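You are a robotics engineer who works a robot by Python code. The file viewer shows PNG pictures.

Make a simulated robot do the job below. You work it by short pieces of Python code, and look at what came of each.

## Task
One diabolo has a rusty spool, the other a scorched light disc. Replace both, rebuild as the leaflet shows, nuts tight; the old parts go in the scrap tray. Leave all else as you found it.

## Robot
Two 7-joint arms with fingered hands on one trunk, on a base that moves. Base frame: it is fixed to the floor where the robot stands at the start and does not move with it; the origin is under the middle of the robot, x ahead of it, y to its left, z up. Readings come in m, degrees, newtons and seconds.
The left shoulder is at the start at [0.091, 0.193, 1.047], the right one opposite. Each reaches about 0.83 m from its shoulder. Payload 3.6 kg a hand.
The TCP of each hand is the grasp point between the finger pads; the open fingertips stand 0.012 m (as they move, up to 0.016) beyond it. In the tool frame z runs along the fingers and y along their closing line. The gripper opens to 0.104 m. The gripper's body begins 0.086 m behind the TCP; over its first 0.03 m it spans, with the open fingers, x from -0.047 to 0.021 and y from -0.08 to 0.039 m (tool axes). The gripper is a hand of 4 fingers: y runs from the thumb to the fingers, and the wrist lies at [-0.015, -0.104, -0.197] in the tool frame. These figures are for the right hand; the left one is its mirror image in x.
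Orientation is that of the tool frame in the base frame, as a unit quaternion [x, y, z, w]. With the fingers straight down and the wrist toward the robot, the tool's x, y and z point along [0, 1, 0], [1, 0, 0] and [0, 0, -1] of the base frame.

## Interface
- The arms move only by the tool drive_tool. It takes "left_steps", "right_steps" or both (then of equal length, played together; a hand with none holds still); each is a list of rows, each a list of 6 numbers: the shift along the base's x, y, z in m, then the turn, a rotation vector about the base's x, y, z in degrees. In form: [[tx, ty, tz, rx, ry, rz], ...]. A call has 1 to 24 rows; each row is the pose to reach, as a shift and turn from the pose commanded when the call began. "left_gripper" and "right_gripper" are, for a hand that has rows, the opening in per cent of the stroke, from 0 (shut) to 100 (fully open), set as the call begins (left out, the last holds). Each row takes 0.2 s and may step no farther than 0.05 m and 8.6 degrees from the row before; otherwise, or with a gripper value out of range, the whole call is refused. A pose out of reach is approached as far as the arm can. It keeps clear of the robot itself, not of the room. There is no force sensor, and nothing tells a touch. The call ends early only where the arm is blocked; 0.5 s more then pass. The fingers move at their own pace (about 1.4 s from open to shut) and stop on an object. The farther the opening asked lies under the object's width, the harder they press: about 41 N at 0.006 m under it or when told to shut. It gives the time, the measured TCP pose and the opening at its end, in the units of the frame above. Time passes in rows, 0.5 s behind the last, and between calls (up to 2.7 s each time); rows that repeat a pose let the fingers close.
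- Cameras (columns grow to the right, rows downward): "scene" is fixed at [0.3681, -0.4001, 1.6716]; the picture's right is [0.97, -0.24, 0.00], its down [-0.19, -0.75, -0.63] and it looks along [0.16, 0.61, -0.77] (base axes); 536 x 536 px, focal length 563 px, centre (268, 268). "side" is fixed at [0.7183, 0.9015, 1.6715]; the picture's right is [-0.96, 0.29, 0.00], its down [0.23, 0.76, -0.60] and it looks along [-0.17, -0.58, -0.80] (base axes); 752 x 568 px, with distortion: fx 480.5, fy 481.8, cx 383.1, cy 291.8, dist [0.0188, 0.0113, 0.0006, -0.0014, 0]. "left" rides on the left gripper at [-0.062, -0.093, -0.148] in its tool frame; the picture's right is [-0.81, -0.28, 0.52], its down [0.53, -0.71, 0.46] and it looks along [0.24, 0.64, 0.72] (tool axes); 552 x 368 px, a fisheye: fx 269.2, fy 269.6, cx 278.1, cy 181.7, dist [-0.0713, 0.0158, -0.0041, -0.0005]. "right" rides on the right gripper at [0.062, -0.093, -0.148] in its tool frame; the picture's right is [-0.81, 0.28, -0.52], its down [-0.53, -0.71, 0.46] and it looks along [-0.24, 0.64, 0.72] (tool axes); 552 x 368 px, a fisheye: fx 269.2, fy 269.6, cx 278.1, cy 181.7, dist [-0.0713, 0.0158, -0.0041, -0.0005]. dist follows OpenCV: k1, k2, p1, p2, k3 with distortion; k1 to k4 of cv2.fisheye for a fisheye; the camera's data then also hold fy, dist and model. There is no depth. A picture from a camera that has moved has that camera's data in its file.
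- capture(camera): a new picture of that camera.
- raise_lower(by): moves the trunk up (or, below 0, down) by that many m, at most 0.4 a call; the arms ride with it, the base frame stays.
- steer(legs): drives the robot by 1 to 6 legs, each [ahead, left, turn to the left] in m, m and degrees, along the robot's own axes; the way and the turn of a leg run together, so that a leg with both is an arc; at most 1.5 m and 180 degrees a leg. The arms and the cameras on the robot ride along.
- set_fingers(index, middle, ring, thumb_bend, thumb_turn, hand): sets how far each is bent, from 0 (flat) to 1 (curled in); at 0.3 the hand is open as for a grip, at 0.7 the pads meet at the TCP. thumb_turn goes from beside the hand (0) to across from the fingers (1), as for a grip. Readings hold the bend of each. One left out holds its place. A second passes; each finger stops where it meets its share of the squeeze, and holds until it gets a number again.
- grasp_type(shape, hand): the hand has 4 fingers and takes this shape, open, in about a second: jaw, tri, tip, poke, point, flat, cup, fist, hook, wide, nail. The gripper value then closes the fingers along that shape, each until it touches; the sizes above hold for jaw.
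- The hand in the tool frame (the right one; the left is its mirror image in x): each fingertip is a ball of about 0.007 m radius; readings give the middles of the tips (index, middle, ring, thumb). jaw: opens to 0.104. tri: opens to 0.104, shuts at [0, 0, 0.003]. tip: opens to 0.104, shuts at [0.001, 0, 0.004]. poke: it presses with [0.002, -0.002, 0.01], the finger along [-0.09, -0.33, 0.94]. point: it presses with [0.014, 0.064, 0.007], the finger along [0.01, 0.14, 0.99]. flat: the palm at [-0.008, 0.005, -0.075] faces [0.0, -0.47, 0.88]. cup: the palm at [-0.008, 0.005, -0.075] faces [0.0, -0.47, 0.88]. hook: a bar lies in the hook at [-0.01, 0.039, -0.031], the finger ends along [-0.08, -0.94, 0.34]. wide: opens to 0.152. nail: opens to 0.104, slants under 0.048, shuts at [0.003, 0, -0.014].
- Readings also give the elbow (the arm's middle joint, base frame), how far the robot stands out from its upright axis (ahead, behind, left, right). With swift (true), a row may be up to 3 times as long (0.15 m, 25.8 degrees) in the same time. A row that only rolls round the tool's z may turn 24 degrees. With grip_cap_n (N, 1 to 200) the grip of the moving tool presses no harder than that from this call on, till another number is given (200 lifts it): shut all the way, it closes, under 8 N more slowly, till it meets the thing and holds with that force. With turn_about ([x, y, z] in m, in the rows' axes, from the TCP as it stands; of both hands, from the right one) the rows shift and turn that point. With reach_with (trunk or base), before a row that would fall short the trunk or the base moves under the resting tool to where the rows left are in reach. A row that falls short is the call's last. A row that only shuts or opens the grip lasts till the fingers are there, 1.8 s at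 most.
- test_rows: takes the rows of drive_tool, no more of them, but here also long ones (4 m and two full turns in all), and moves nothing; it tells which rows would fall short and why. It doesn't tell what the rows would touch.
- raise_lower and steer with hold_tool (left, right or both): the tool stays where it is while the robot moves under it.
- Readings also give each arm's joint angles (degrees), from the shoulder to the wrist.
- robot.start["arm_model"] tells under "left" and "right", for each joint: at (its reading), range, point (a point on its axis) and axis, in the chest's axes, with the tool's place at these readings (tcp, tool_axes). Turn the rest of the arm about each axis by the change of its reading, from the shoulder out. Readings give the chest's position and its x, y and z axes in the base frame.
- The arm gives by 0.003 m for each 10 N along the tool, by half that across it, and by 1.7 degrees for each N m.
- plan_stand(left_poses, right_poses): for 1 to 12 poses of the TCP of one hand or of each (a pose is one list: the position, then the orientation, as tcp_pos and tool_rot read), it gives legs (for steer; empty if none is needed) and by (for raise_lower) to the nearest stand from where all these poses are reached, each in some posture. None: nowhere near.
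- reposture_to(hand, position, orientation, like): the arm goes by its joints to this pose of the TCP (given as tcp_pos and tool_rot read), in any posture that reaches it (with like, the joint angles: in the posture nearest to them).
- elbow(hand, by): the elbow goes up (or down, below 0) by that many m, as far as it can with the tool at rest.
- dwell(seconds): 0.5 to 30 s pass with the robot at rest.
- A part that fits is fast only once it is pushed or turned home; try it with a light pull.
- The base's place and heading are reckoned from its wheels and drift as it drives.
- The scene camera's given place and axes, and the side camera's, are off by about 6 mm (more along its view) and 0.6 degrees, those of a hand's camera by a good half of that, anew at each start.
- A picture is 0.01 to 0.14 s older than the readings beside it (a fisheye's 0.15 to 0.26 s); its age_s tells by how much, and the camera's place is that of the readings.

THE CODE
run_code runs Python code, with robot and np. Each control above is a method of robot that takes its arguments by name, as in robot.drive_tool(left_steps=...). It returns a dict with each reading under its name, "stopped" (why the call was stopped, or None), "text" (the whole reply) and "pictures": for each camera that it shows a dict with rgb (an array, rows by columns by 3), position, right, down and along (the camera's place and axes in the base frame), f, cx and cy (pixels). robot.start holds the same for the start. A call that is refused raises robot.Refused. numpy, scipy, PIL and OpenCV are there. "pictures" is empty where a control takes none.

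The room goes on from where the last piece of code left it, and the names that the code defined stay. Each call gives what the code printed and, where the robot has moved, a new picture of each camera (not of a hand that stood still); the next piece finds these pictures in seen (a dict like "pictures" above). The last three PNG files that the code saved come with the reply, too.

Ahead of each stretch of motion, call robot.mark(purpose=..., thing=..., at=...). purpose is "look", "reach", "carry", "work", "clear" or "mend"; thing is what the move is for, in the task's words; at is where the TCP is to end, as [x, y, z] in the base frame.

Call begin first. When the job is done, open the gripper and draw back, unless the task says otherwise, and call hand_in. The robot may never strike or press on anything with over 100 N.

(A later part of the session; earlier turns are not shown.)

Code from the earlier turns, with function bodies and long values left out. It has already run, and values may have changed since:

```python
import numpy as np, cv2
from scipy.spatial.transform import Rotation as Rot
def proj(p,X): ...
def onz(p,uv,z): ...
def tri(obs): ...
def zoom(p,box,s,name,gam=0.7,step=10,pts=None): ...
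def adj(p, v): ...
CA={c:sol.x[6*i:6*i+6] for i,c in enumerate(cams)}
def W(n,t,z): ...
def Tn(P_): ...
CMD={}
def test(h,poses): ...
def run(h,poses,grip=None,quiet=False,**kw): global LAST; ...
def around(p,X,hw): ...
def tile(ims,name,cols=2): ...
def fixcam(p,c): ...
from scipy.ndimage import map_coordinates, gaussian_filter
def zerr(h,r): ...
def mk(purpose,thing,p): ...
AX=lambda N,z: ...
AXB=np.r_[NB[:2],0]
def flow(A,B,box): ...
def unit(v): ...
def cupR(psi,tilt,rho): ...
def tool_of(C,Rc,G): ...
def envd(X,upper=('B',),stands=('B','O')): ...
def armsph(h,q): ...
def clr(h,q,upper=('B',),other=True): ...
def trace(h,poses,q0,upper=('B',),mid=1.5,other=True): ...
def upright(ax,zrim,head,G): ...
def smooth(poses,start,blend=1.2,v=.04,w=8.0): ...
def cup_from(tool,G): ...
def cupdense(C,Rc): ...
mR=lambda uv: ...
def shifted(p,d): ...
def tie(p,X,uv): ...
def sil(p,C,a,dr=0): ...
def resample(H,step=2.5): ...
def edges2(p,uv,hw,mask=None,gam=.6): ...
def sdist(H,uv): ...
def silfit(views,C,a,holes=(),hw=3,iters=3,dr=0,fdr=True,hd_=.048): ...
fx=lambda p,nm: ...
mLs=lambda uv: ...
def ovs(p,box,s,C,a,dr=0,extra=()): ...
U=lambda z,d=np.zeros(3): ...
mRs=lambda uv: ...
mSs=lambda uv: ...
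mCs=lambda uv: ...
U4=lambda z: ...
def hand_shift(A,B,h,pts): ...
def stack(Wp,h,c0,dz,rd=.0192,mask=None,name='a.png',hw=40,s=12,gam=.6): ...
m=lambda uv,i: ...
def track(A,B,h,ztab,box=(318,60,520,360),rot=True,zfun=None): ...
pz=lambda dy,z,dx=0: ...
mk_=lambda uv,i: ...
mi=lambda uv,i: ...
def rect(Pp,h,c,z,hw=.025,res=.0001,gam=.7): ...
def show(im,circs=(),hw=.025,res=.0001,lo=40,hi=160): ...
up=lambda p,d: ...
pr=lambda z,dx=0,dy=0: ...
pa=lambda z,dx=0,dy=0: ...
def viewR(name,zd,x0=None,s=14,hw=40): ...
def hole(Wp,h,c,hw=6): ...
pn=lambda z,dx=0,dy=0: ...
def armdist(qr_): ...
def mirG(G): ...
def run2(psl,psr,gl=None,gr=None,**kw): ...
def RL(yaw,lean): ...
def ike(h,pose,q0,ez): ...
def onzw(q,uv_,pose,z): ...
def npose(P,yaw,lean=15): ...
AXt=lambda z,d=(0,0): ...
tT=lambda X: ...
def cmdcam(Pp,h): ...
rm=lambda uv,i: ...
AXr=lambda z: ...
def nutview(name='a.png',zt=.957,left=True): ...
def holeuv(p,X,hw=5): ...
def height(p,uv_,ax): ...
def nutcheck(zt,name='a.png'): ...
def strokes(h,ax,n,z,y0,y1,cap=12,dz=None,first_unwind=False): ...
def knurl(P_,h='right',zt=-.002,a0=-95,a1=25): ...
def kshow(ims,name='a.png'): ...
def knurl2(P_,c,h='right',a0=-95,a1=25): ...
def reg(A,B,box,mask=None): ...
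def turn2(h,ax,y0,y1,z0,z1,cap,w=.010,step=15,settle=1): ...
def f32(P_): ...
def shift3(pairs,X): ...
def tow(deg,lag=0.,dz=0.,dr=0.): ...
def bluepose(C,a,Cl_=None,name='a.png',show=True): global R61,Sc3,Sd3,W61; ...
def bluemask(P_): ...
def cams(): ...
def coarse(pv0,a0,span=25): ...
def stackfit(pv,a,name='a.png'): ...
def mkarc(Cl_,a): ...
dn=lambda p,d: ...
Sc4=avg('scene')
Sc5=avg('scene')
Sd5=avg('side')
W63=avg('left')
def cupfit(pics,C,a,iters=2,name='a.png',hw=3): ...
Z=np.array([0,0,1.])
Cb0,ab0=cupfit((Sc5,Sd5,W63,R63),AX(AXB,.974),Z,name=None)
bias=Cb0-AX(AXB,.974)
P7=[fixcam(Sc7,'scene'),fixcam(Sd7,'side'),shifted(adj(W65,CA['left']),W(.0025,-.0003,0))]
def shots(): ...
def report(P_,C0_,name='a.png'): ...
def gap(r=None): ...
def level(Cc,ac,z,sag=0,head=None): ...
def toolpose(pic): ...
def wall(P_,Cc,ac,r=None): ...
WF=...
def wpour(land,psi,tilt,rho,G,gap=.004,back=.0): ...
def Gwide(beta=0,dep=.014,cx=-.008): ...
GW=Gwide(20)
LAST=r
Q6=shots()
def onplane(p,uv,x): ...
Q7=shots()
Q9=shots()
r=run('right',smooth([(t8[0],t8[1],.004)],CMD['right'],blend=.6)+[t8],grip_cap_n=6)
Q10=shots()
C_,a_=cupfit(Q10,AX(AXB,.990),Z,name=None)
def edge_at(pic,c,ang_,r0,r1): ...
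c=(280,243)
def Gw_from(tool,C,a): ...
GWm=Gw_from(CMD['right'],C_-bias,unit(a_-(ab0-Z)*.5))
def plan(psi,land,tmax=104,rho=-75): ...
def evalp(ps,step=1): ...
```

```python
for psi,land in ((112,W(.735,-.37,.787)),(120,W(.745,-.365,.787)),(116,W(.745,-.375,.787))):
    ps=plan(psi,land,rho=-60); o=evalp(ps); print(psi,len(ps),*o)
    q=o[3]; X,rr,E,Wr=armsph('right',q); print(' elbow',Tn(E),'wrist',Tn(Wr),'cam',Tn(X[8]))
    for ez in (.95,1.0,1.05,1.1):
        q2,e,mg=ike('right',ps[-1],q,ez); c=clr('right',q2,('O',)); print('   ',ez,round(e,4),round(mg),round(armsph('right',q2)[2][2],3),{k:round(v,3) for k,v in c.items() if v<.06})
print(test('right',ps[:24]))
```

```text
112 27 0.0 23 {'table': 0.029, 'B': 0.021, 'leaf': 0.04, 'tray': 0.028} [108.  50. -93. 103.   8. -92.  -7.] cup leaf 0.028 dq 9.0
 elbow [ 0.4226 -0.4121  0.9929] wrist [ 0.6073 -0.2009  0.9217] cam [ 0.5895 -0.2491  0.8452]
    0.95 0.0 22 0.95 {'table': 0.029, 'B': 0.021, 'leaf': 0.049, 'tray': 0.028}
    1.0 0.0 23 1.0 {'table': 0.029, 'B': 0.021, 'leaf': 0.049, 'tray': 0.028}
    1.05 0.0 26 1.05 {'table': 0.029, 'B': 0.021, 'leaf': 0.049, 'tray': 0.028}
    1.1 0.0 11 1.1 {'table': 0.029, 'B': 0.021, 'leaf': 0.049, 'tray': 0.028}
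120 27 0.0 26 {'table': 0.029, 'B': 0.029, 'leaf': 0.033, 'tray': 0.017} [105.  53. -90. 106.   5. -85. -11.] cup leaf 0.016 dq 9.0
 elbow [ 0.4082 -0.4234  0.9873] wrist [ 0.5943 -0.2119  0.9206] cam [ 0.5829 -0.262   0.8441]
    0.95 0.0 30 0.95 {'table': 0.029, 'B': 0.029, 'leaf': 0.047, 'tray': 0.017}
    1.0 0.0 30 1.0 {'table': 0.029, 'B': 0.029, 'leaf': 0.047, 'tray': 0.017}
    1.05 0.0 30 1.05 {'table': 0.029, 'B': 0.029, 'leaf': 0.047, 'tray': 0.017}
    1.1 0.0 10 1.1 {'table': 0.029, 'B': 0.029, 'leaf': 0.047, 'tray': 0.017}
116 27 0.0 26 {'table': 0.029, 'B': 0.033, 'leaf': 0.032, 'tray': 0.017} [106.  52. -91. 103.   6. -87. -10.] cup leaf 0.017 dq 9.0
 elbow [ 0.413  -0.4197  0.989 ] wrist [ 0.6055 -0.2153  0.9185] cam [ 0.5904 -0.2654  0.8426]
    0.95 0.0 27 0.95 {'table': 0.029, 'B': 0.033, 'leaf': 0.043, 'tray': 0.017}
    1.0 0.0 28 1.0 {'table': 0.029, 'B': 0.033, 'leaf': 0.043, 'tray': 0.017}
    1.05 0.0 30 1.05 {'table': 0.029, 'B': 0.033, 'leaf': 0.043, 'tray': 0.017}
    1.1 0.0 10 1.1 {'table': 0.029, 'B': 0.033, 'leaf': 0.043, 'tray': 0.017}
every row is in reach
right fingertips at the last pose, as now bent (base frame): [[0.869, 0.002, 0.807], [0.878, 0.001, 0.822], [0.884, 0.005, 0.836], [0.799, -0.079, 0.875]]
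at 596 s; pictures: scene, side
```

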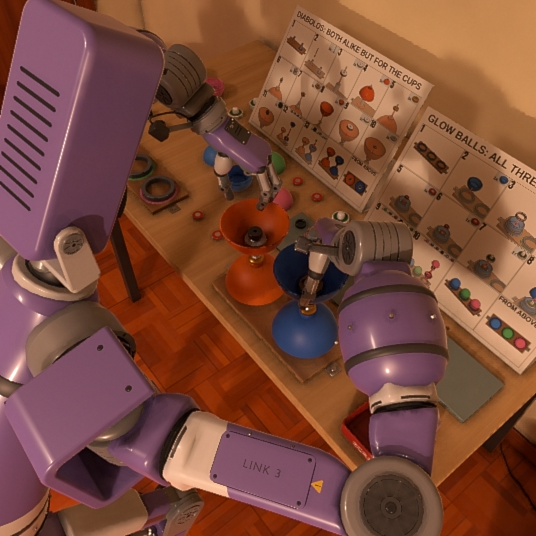

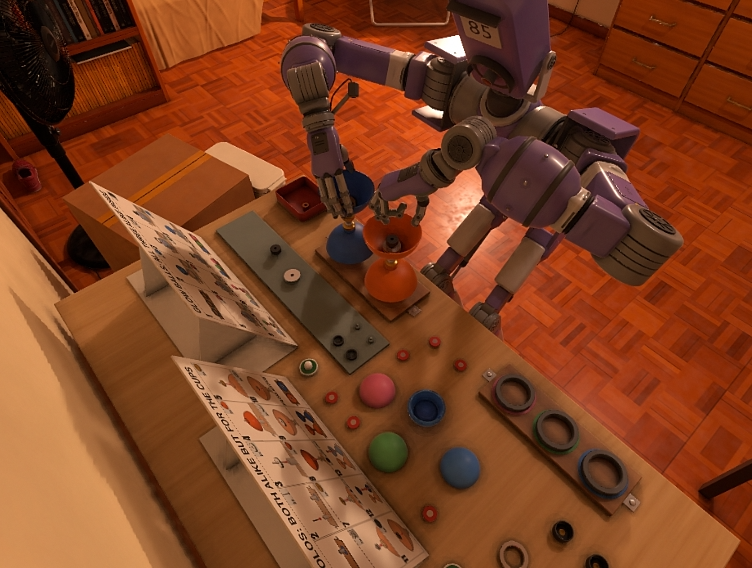

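```python
PSI=112; LAND=W(.738,-.382,.787)
ps=plan(PSI,LAND,rho=-60); print(len(ps),*evalp(ps))
wf={}
for p_ in ps:
    for k,v in envd(p_[0]+WF[:,:3]@p_[1].T,('O',)).items(): wf[k]=min(wf.get(k,9),round(float((v-WF[:,3]).min()),3))
print(wf)
tl=[np.degrees(np.arccos(cup_from(p_,GWm)[1][2,2])) for p_ in ps]; print(np.round(tl))
print([tuple(map(float,np.round(Tn(cup_from(p_,GWm)[0]),3))) for p_ in ps[:9]])
k=int(np.argmax(np.array(tl)>68)); home=tuple(CMD['right'])
assert min(wf['leaf'],wf['O'])>.008
mk('carry','upper cup of the blue diabolo',ps[k][0])
r=run('right',ps[:k+1],grip_cap_n=6); print(clr('right',np.array(r['right_joint angles']),('O',)))
Q11=shots()
Ce,Re=cup_from(CMD['right'],GWm)
C_,a_=cupfit(Q11,Ce+bias,Re[:,2],name='a.png'); print('expected',Tn(Ce),Tn(Re[:,2])); wall(Q11,C_-bias,a_)
```

```text
27 0.0 25 {'table': 0.029, 'B': 0.033, 'leaf': 0.037, 'tray': 0.019} [108.  51. -92. 102.   8. -90.  -8.] cup leaf 0.025 dq 9.0
{'table': 0.006, 'B': 0.065, 'O': 0.029, 'leaf': 0.001, 'tray': 0.091, 'balls': 0.313}
[  2.   2.   2.   2.   3.   5.   7.  11.  16.  21.  26.  31.  36.  41.  47.  54.  61.  67.  71.  76.  80.  85.  89.  94.  98. 102. 104.]
[(0.568, -0.124, 0.994), (0.568, -0.124, 1.006), (0.568, -0.124, 1.018), (0.57, -0.128, 1.028), (0.581, -0.148, 1.03), (0.595, -0.174, 1.03), (0.609, -0.2, 1.029), (0.624, -0.225, 1.021), (0.64, -0.251, 1.006)]
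Traceback (most recent call last):
  File "code296", line 10, in <module>
    assert min(wf['leaf'],wf['O'])>.008
           ^^^^^^^^^^^^^^^^^^^^^^^^^^^^
AssertionError
at 596 s; pictures: none, as the robot has not moved
```

```python
def wfclr(ps):
    wf={}
    for p_ in ps:
        for k,v in envd(p_[0]+WF[:,:3]@p_[1].T,('O',)).items(): wf[k]=min(wf.get(k,9),round(float((v-WF[:,3]).min()),3))
    return wf['leaf'],wf['table']
for psi in (104,108,112):
    for land in (W(.722,-.382,.787),W(.722,-.392,.787)):
        ps=plan(psi,land,rho=-60); print(psi,Tn(land),*evalp(ps)[:3],wfclr(ps))
# leaflet foot line from the start picture
pS=fixcam(Sc4,'scene')
for uv in ((524,371),(363,221)): print(Tn(onz(pS,np.array(uv,float),.779)))
```

```text
104 [ 0.722 -0.382  0.787] 0.0 17 {'table': 0.029, 'B': 0.024, 'tray': 0.034} (0.017, 0.006)
104 [ 0.722 -0.392  0.787] 0.0 18 {'table': 0.029, 'B': 0.032, 'tray': 0.026} (0.017, 0.006)
108 [ 0.722 -0.382  0.787] 0.0 19 {'table': 0.029, 'B': 0.024, 'tray': 0.026} (0.016, 0.006)
108 [ 0.722 -0.392  0.787] 0.0 21 {'table': 0.029, 'B': 0.033, 'tray': 0.019} (0.016, 0.006)
112 [ 0.722 -0.382  0.787] 0.0 23 {'table': 0.029, 'B': 0.027, 'tray': 0.019} (0.015, 0.006)
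112 [ 0.722 -0.392  0.787] 0.0 24 {'table': 0.029, 'B': 0.036, 'tray': 0.013} (0.016, 0.006)
[ 0.8304 -0.4152  0.779 ]
[0.869  0.0284 0.779 ]
at 596 s; pictures: none, as the robot has not moved
```

```python
PSI=107; LAND=W(.728,-.388,.787)
ps=plan(PSI,LAND,rho=-60); print(len(ps),*evalp(ps),wfclr(ps))
tl=[np.degrees(np.arccos(cup_from(p_,GWm)[1][2,2])) for p_ in ps]
k=int(np.argmax(np.array(tl)>68)); home=tuple(CMD['right'])
mk('carry','upper cup of the blue diabolo',ps[k][0])
r=run('right',ps[:k+1],grip_cap_n=6); print(clr('right',np.array(r['right_joint angles']),('O',)))
Q11=shots()
Ce,Re=cup_from(CMD['right'],GWm)
C_,a_=cupfit(Q11,Ce+bias,Re[:,2],name='a.png'); print('expected',Tn(Ce),Tn(Re[:,2])); wall(Q11,C_-bias,a_)
```

```text
27 0.0 20 {'table': 0.029, 'B': 0.032, 'leaf': 0.045, 'tray': 0.024} [109.  50. -94. 101.  10. -95.  -5.] cup leaf 0.036 dq 9.0 (0.01, 0.006)
t=600.5 stopped=None
 right: T=[ 0.7349 -0.4115  0.838 ] yaw=28.9 err(mm,T)=[1.2 0.2 0.9] roterr=[-0.07 -0.06  0.12] w=0.1104 q=[128.9, 58.7, -102.5, 94.3, 50.4, -70.2, -10.0] elbow=[ 0.3965 -0.4451  1.0569]
   tips=[[0.0067, 0.0607, 0.0023], [-0.0111, 0.0574, 0.0045], [-0.0277, 0.0572, 0.0004], [0.0012, -0.0673, -0.0023]] bend=[0.29, 0.31, 0.32, 0.11, 0.96]
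{'table': 0.0354405047498907, 'B': 0.14317568498044816, 'O': 0.22571389085219667, 'leaf': 0.0451698134953963, 'tray': 0.09217103507842123, 'balls': 0.46361372052296995, 'arm': 0.25956594950989237}
[ 0.7327 -0.4039  0.8492] [-0.2396  0.9253  0.2939] tilt 72.9 0.39 [40, 20, 25, 130]
expected [ 0.7336 -0.4062  0.8491] [-0.2771  0.9064  0.3189]
depth/out [(6.1, 6.3), (14.6, 5.2), (12.8, 7.9)] rel tilt 20.8
at 600 s; pictures: scene, right, side, a.png
```

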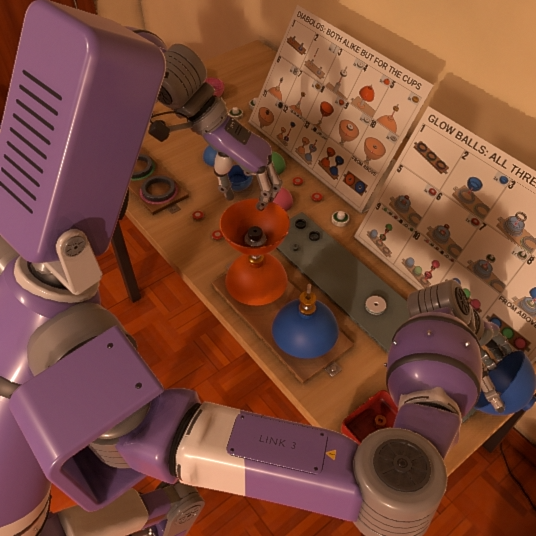

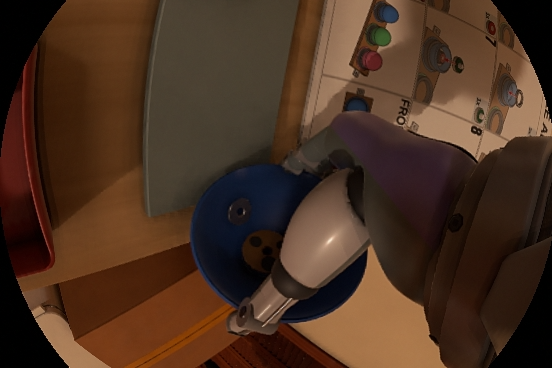

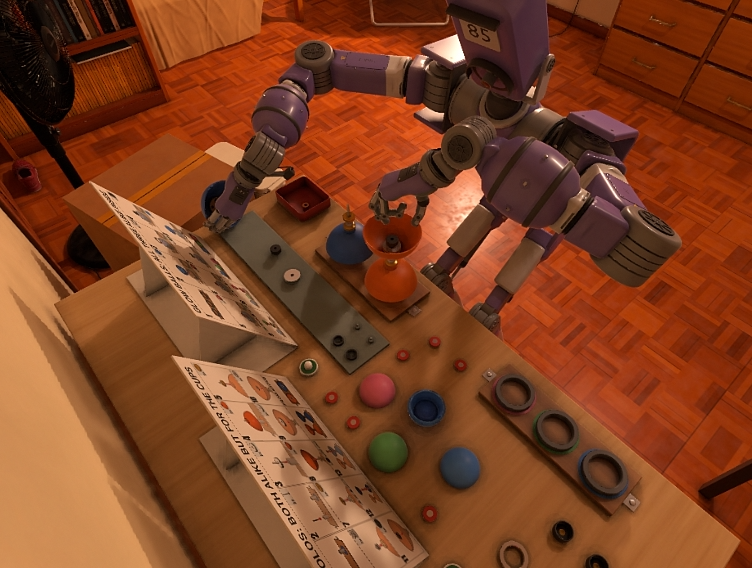

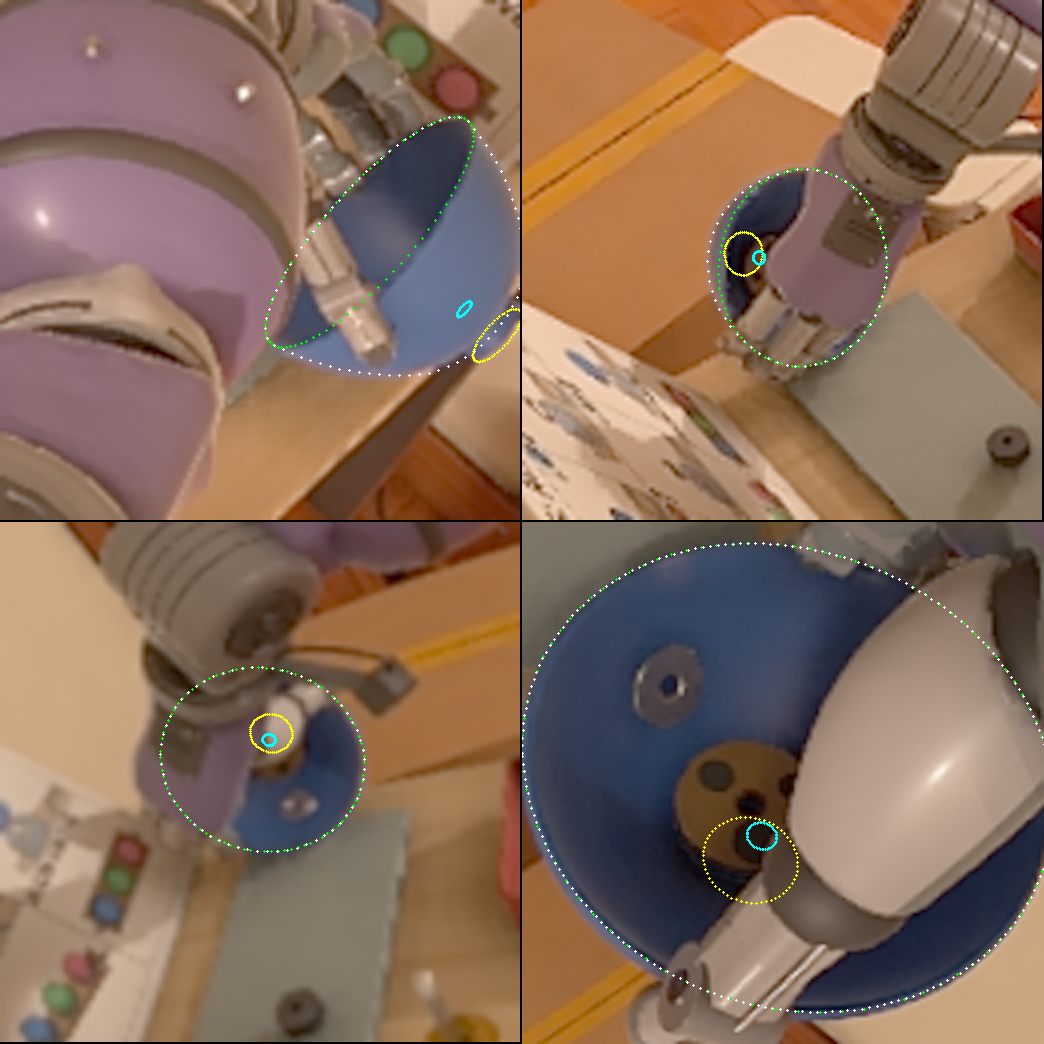

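```python
k2=int(np.argmax(np.array(tl)>97)); print(np.round(tl[k+1:k2+1]))
mk('work','scorched light disc and washer',ps[k2][0])
r=run('right',ps[k+1:k2+1]+[ps[k2]],grip_cap_n=6); print(clr('right',np.array(r['right_joint angles']),('O',)))
```

```text
[76. 80. 85. 89. 94. 98.]
t=602.2 stopped=None
 right: T=[ 0.7282 -0.3907  0.8424] yaw=14.0 err(mm,T)=[ 1.1 -0.6 -0. ] roterr=[0.09 0.08 0.02] w=0.1113 q=[125.7, 50.3, -111.5, 101.4, 23.6, -87.7, 3.3] elbow=[ 0.4312 -0.415   1.0455]
   tips=[[0.0067, 0.0607, 0.0023], [-0.0111, 0.0574, 0.0045], [-0.0277, 0.0572, 0.0004], [0.0009, -0.0658, -0.0017]] bend=[0.29, 0.31, 0.32, 0.1, 0.97]
{'table': 0.03147338799275047, 'B': 0.05158544621436422, 'O': 0.13881051222327515, 'leaf': 0.04981367419452502, 'tray': 0.03289003637966651, 'balls': 0.3685337202233296, 'arm': 0.19629264545731076}
at 602 s; pictures: scene, right, side
```

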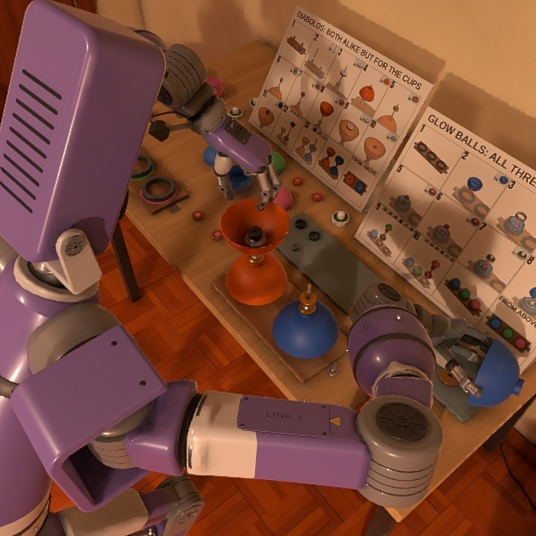

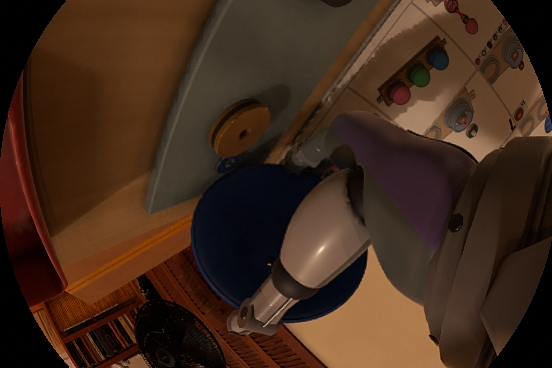

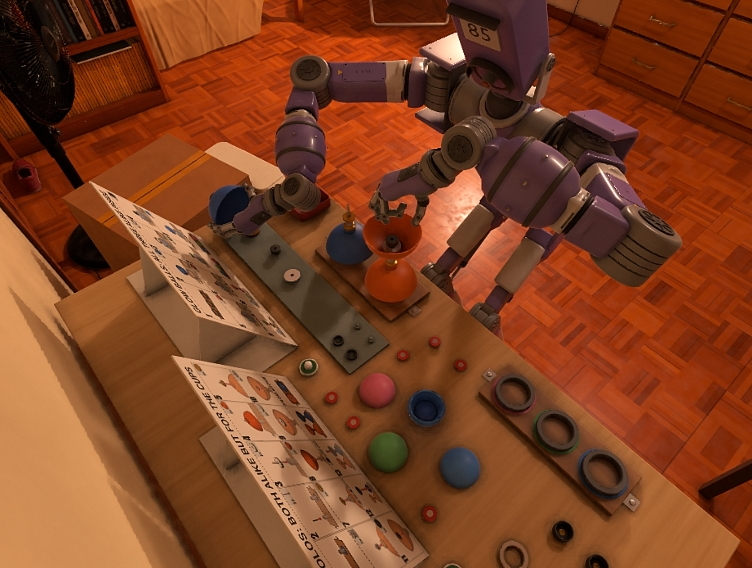

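```python
rho=-60; p0_=45-rho
w1=wpour(LAND+[0,0,.03],PSI,82,rho,GWm,gap=.005)[0]
Cp=wpour(LAND,PSI,66,rho,GWm,gap=.005)[1]
m2=tool_of(Cp+W(-.035,.04,.095),cupR(PSI,42,rho)[0],GWm); m1=tool_of(W(.61,-.20,1.03),cupR(p0_,8,rho)[0],GWm)
up=upright(AXB,1.019,45,GWm); up2=(up[0]+[0,0,.008],up[1])
ps=smooth([(w1[0],w1[1],.02,7.5),(m2[0],m2[1],.035,7.5),(m1[0],m1[1],.035,7.5),(up2[0],up2[1],.025,7),(up[0],up[1],.008)],CMD['right'],blend=1.3)+[up]
print(len(ps),*evalp(ps),wfclr(ps))
print([round(float(envd(cupdense(*cup_from(p_,GWm)),('O',))['B'].min()),3) for p_ in ps])
mk('carry','upper cup of the blue diabolo',up[0])
r=run('right',ps,grip_cap_n=6)
Q12=shots(); Ce,Re=cup_from(CMD['right'],GWm)
C_,a_=cupfit(Q12,Ce+bias,Re[:,2],name='a.png'); print('expected',Tn(Ce),Tn(Re[:,2])); wall(Q12,C_-bias,a_)
print('hub',Tn(C_-bias-.064*a_),'axle',Tn(AX(AXB,.9465)))
```

```text
21 0.0 27 {'table': 0.037, 'tray': 0.043} [123.  61. -61. 117. 110. -72.  20.] cup leaf 0.076 dq 8.0 (0.019, 0.012)
[0.24, 0.245, 0.244, 0.233, 0.222, 0.213, 0.205, 0.198, 0.181, 0.161, 0.14, 0.114, 0.091, 0.074, 0.058, 0.041, 0.026, 0.017, 0.016, 0.014, 0.014]
t=606.6 stopped=None
 right: T=[ 0.564  -0.1129  1.0112] yaw=45.0 err(mm,T)=[ 1. -1.  1.] roterr=[ 0.19  0.12 -0.01] w=0.1116 q=[137.3, 63.7, -79.6, 116.8, 115.8, -64.8, 16.3] elbow=[ 0.3677 -0.4605  1.1001]
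   tips=[[0.0067, 0.0607, 0.0023], [-0.0123, 0.0575, 0.0052], [-0.0276, 0.0551, 0.0003], [0.0007, -0.0672, -0.0034]] bend=[0.29, 0.31, 0.34, 0.07, 0.97]
[ 0.5663 -0.1201  1.0196] [-0.0218  0.0326  0.9992] tilt 2.2 0.24 [29, 22, 43, 129]
expected [ 0.5669 -0.1209  1.019 ] [-0. -0.  1.]
depth/out [(6.4, 7.2), (16.6, 6.5), (7.4, 5.5)] rel tilt 23.0
hub [ 0.5672 -0.123   0.9568] axle [ 0.5669 -0.1209  0.9465]
at 607 s; pictures: scene, right, side, a.png
```

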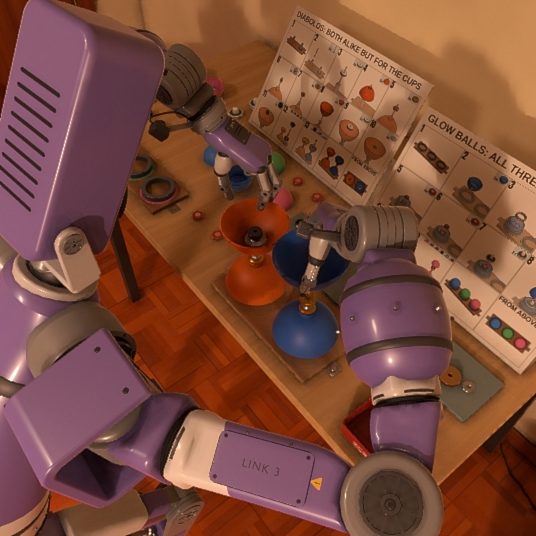

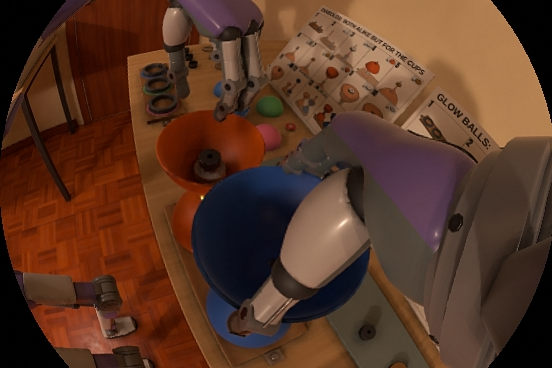

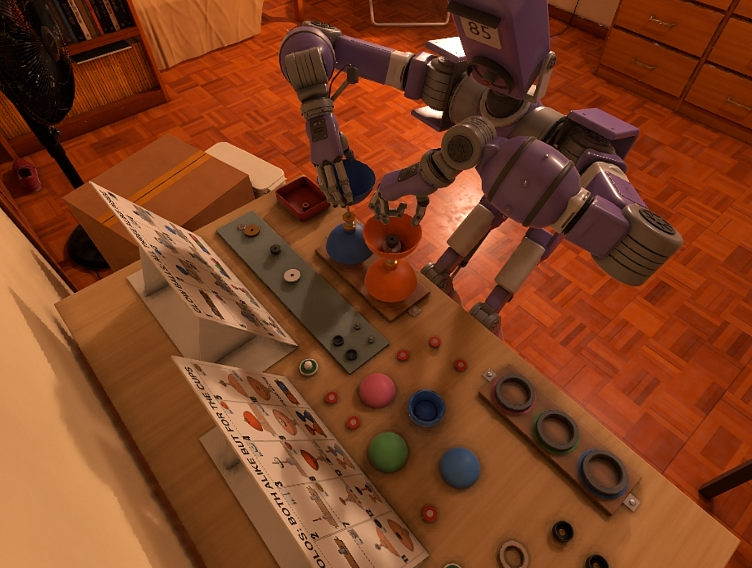

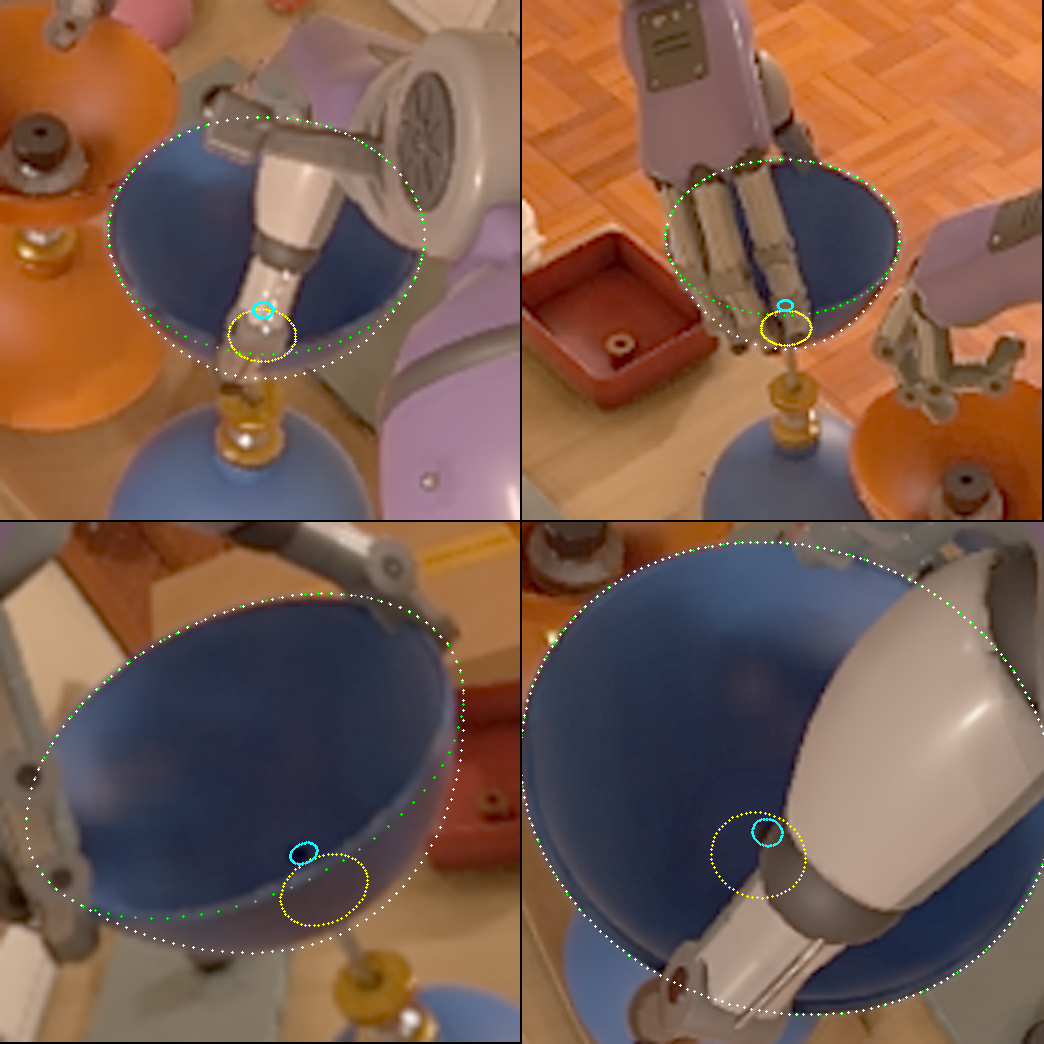

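```python
pL=shifted(adj(Q12[2],CA['left']),W(.0025,-.0003,0)); pR=adj(Q12[3],CA['right']); pD=fixcam(Q12[1],'side')
line=np.array([AX(AXB,z) for z in np.arange(.912,.98,.004)])
tile([zoom(Q12[2],(325,70,375,135),9,None,gam=.45,pts=proj(pL,line)),zoom(Q11[2],(325,70,375,135),9,None,gam=.55,pts=proj(pL,line)),
      zoom(Q12[3],(255,235,305,285),10,None,gam=.4,pts=proj(pR,line)),zoom(Q10[3],(255,235,305,285),10,None,gam=.45,pts=proj(adj(Q10[3],CA['right']),line))],'a.png')
tile([zoom(Q12[1],(333,190,363,230),14,None,gam=.6,pts=proj(pD,line)),zoom(Q11[0],(293,270,323,310),14,None,gam=.6,pts=proj(P7[0],line))],'b.png')
```

```text
at 607 s; pictures: a.png, b.png
```

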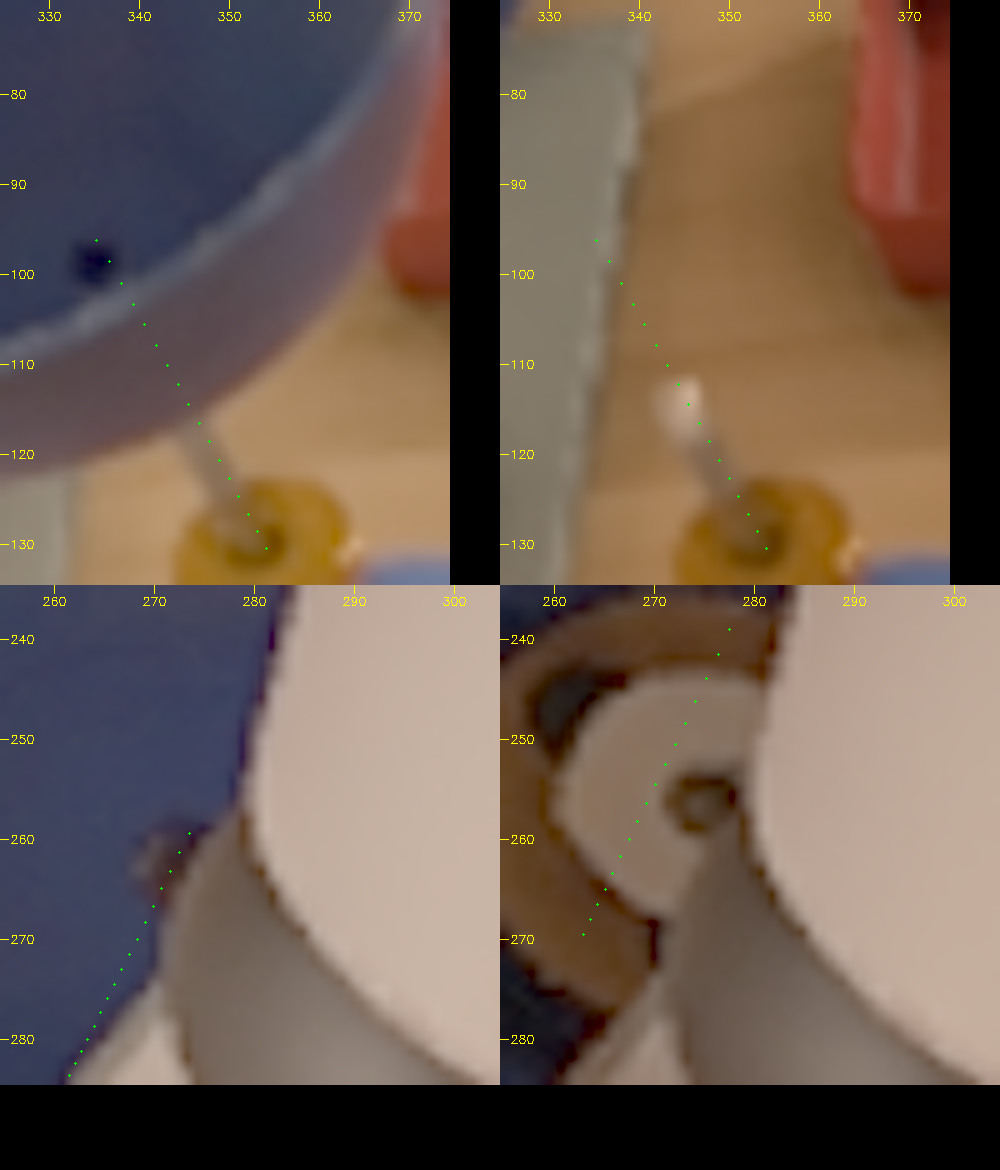

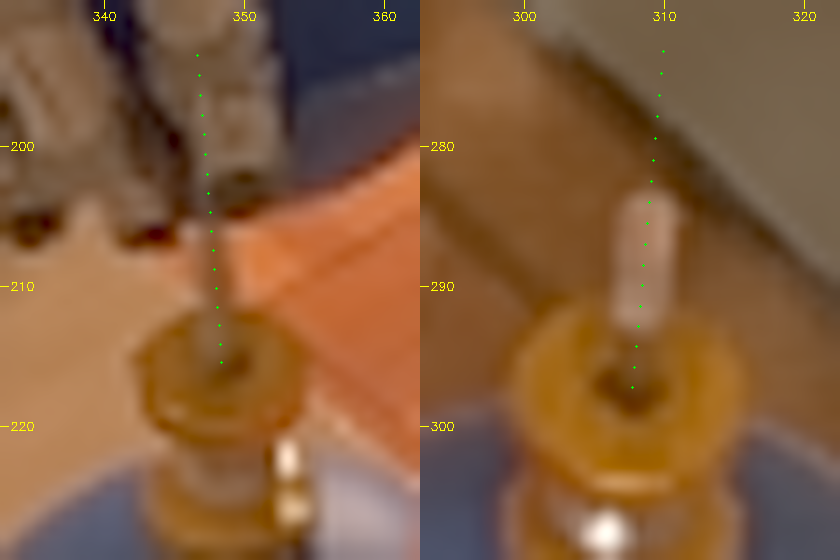

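```python
ims=[]
for q in (Q6,Q7):
    p=adj(q[3],CA['right']); ims.append(zoom(q[3],around(p,AX(AXB,.94),22),11,None,gam=.5,pts=proj(p,np.array([AX(AXB,z) for z in (.9365,.9465)]))))
ims.append(zoom(Q12[3],(255,245,290,280),14,None,gam=.35,step=5))
im=Q12[3]['f32'][245:280,255:290]; d=im[...,2]-im[...,0]; d=np.clip((d-d.min())/(np.percentile(d,70)-d.min()),0,1)
ims.append(np.repeat((cv2.resize(d,None,fx=14,fy=14,interpolation=cv2.INTER_CUBIC).clip(0,1)*255).astype(np.uint8)[...,None],3,2))
tile(ims,'a.png')
for uvR in ((272.5,262.),(273,262.5)):
    X,res=tri([(pL,np.array([335.0+.75,98.7])),(pR,np.array(uvR))]); print(Tn(X),res)
X,res=tri([(pL,np.array([335.0+.75,98.7])),(cmdcam(Q12[3],'right'),np.array((272.5,262.)))]); print('cmd',Tn(X),res)
```

```text
[ 0.5675 -0.1212  0.9716] [array([0.6, 0. ]), array([ 0.7, -0.5])]
[ 0.5677 -0.1217  0.9712] [array([0.6, 0. ]), array([ 0.6, -0.5])]
cmd [ 0.567  -0.121   0.9718] [array([0.9, 0. ]), array([ 1. , -0.7])]
at 607 s; pictures: a.png
```

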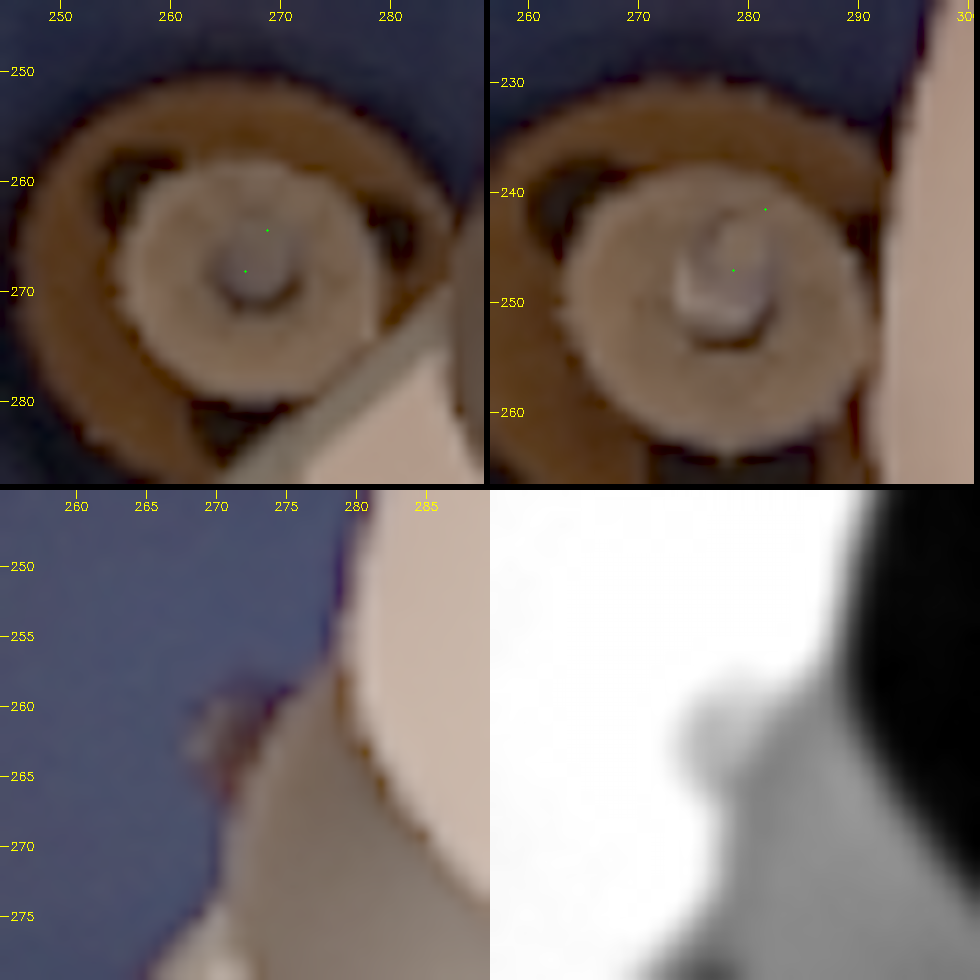

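```python
hubp=W(.5676,-.1216,.957); a_est=unit(a_-(ab0-Z)*.5); rv=np.cross(a_est,Z)*.7; Rr=Rot.from_rotvec(rv).as_matrix()
p0,R0=CMD['right']; p1=hubp+Rr@(p0-hubp)+W(-.0005,.0005,0); R1=Rr@R0
t9=(p1-[0,0,.004],R1); t10=(p1-[0,0,.022],R1); P1=(p1,R1)
mk('carry','upper cup of the blue diabolo',p1-[0,0,.045])
r=run('right',smooth([(t9[0],R1,.003,1),(t10[0],R1,.005)],CMD['right'],blend=.6)+[t10],grip_cap_n=6); print(zerr('right',r))
Q13=shots()
C_,a_=cupfit(Q13,AX(AXB,.998),Z,name=None); wall(Q13,C_-bias,a_)
print('spool',flow(Q12[2],Q13[2],(350,138,372,155)),flow(Q12[0],Q13[0],(298,305,316,316)),'in hand',reg(Q12[3],Q13[3],(200,200,250,260)))
tile([zoom(Q13[0],(245,215,405,375),4,None),zoom(Q13[1],(280,120,440,280),4,None),zoom(Q13[2],(280,50,400,170),5,None,gam=.5),zoom(Q13[3],(235,215,325,305),7,None,gam=.45)],'a.png')
```

```text
t=608.1 stopped=None
 right: T=[ 0.5631 -0.1134  0.9876] yaw=45.0 err(mm,T)=[-0.  -0.7 -0.8] roterr=[0.07 0.17 0.02] w=0.1116 q=[133.8, 65.2, -80.2, 118.2, 114.8, -61.7, 14.9] elbow=[ 0.3625 -0.4616  1.085 ]
   tips=[[0.0067, 0.0607, 0.0023], [-0.0123, 0.0575, 0.0052], [-0.0276, 0.0551, 0.0003], [0.0007, -0.0672, -0.0034]] bend=[0.29, 0.31, 0.34, 0.07, 0.97]
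(np.float64(-0.8), np.float64(0.1))
[ 0.5675 -0.1212  0.9978] [-0.0137  0.0236  0.9996] tilt 1.6 0.27 [30, 24, 51, 129]
depth/out [(6.4, 7.3), (16.7, 6.6), (8.3, 5.7)] rel tilt 23.7
spool [ 0.1  -0.12] [0.06 0.04] in hand [-0.13 -0.06]
at 608 s; pictures: scene, right, side, a.png
```

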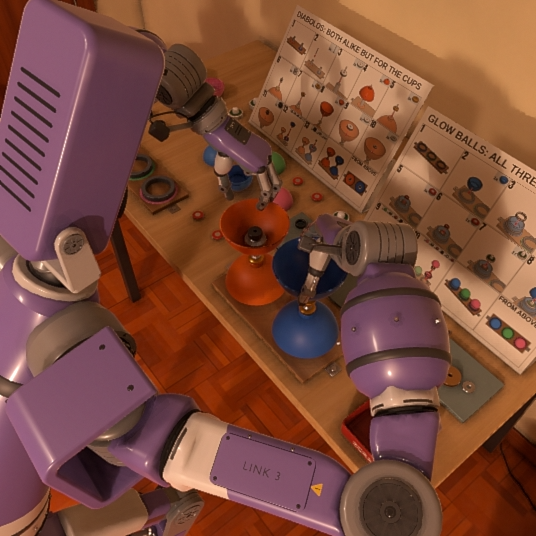

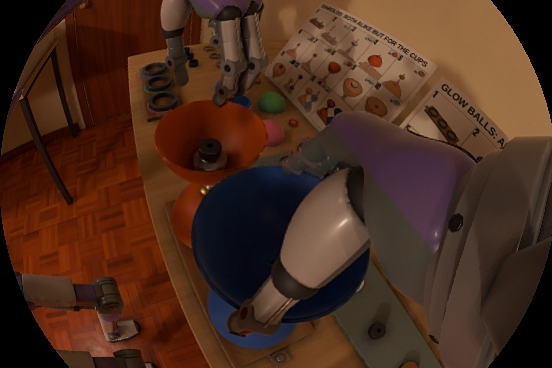

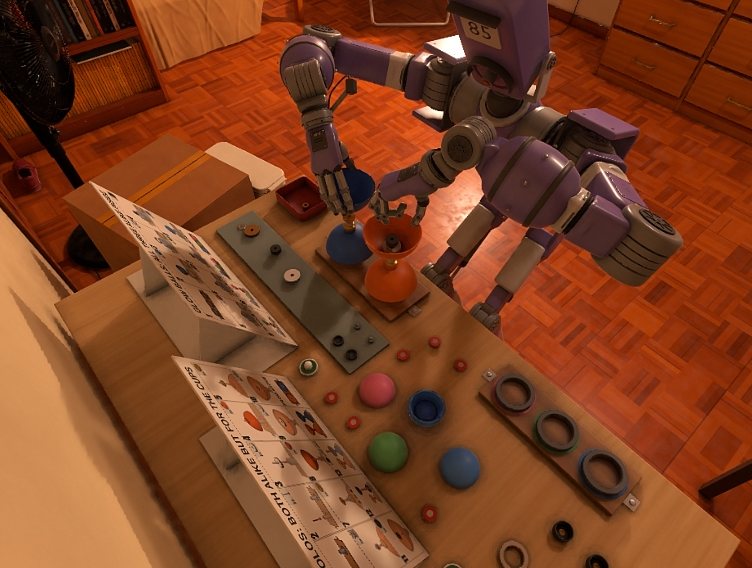

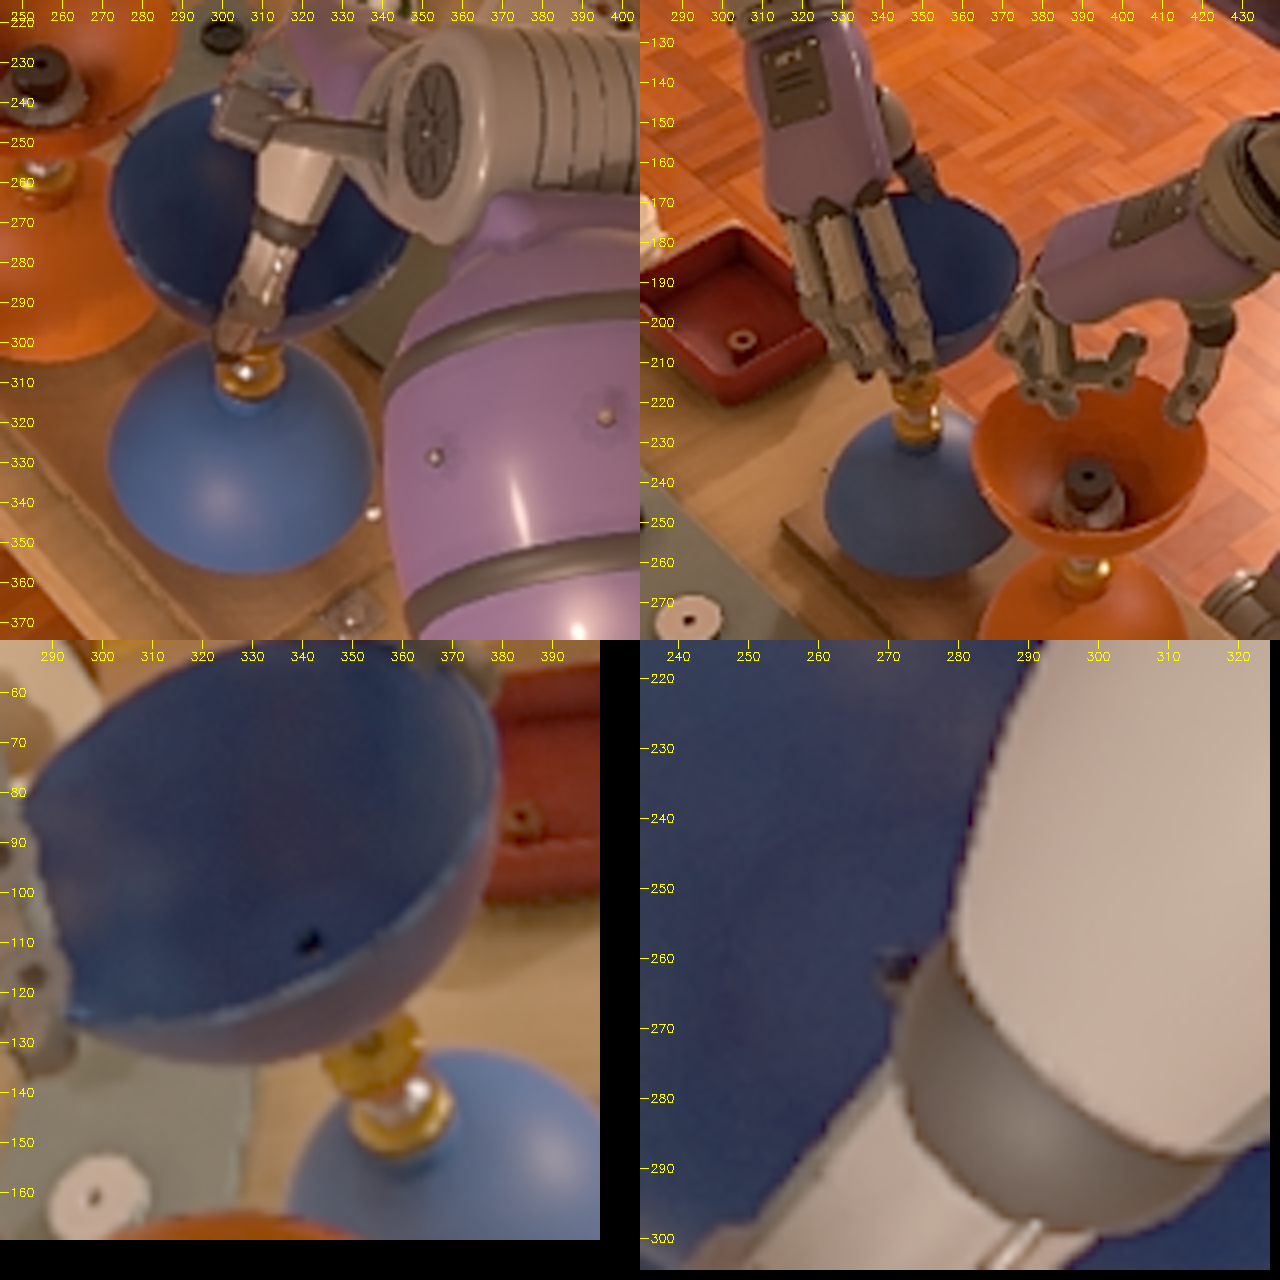

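```python
t11=(t10[0]-[0,0,.0262],R1)
mk('carry','upper cup of the blue diabolo',t11[0])
r=run('right',smooth([(t11[0]+[0,0,.005],R1,.008),(t11[0],R1,.003)],CMD['right'],blend=.8)+[t11],grip_cap_n=6); print(zerr('right',r))
Q14=shots()
C_,a_=cupfit(Q14,AX(AXB,.9735),Z,name=None); wall(Q14,C_-bias,a_)
print('lower',flow(Sc5,Q14[0],(268,325,335,362)),flow(Sd5,Q14[1],(322,235,362,268)),flow(W63,Q14[2],(345,170,412,205)),'near rim',flow(W63,Q14[2],(310,135,345,153)))
tile([zoom(Q14[0],(245,215,405,375),4,None),zoom(Q14[1],(280,120,440,280),4,None),zoom(Q14[2],(280,50,400,170),5,None,gam=.5),zoom(Q14[1],(225,210,305,290),8,None,gam=.6)],'a.png')
```

```text
t=609.8 stopped=None
 right: T=[ 0.5645 -0.113   0.9649] yaw=45.0 err(mm,T)=[ 1.4 -0.3  2.7] roterr=[ 0.03 -0.08 -0.01] w=0.1119 q=[130.5, 66.2, -81.1, 119.5, 112.4, -58.9, 13.7] elbow=[ 0.3596 -0.4631  1.0754]
   tips=[[0.0068, 0.0593, 0.0022], [-0.0111, 0.0578, 0.0043], [-0.028, 0.0546, 0.0012], [0.0007, -0.0672, -0.0034]] bend=[0.29, 0.31, 0.34, 0.06, 0.97]
(np.float64(2.7), np.float64(1.5))
[ 0.5672 -0.1211  0.9737] [ 0.0085 -0.0022  1.    ] tilt 0.5 0.27 [36, 19, 48, 127]
depth/out [(6.3, 6.0), (14.8, 6.2), (8.1, 5.6)] rel tilt 21.7
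lower [0.03 0.1 ] [0.09 0.1 ] [0.06 0.03] near rim [-0.  -0.1]
at 610 s; pictures: scene, right, side, a.png
```

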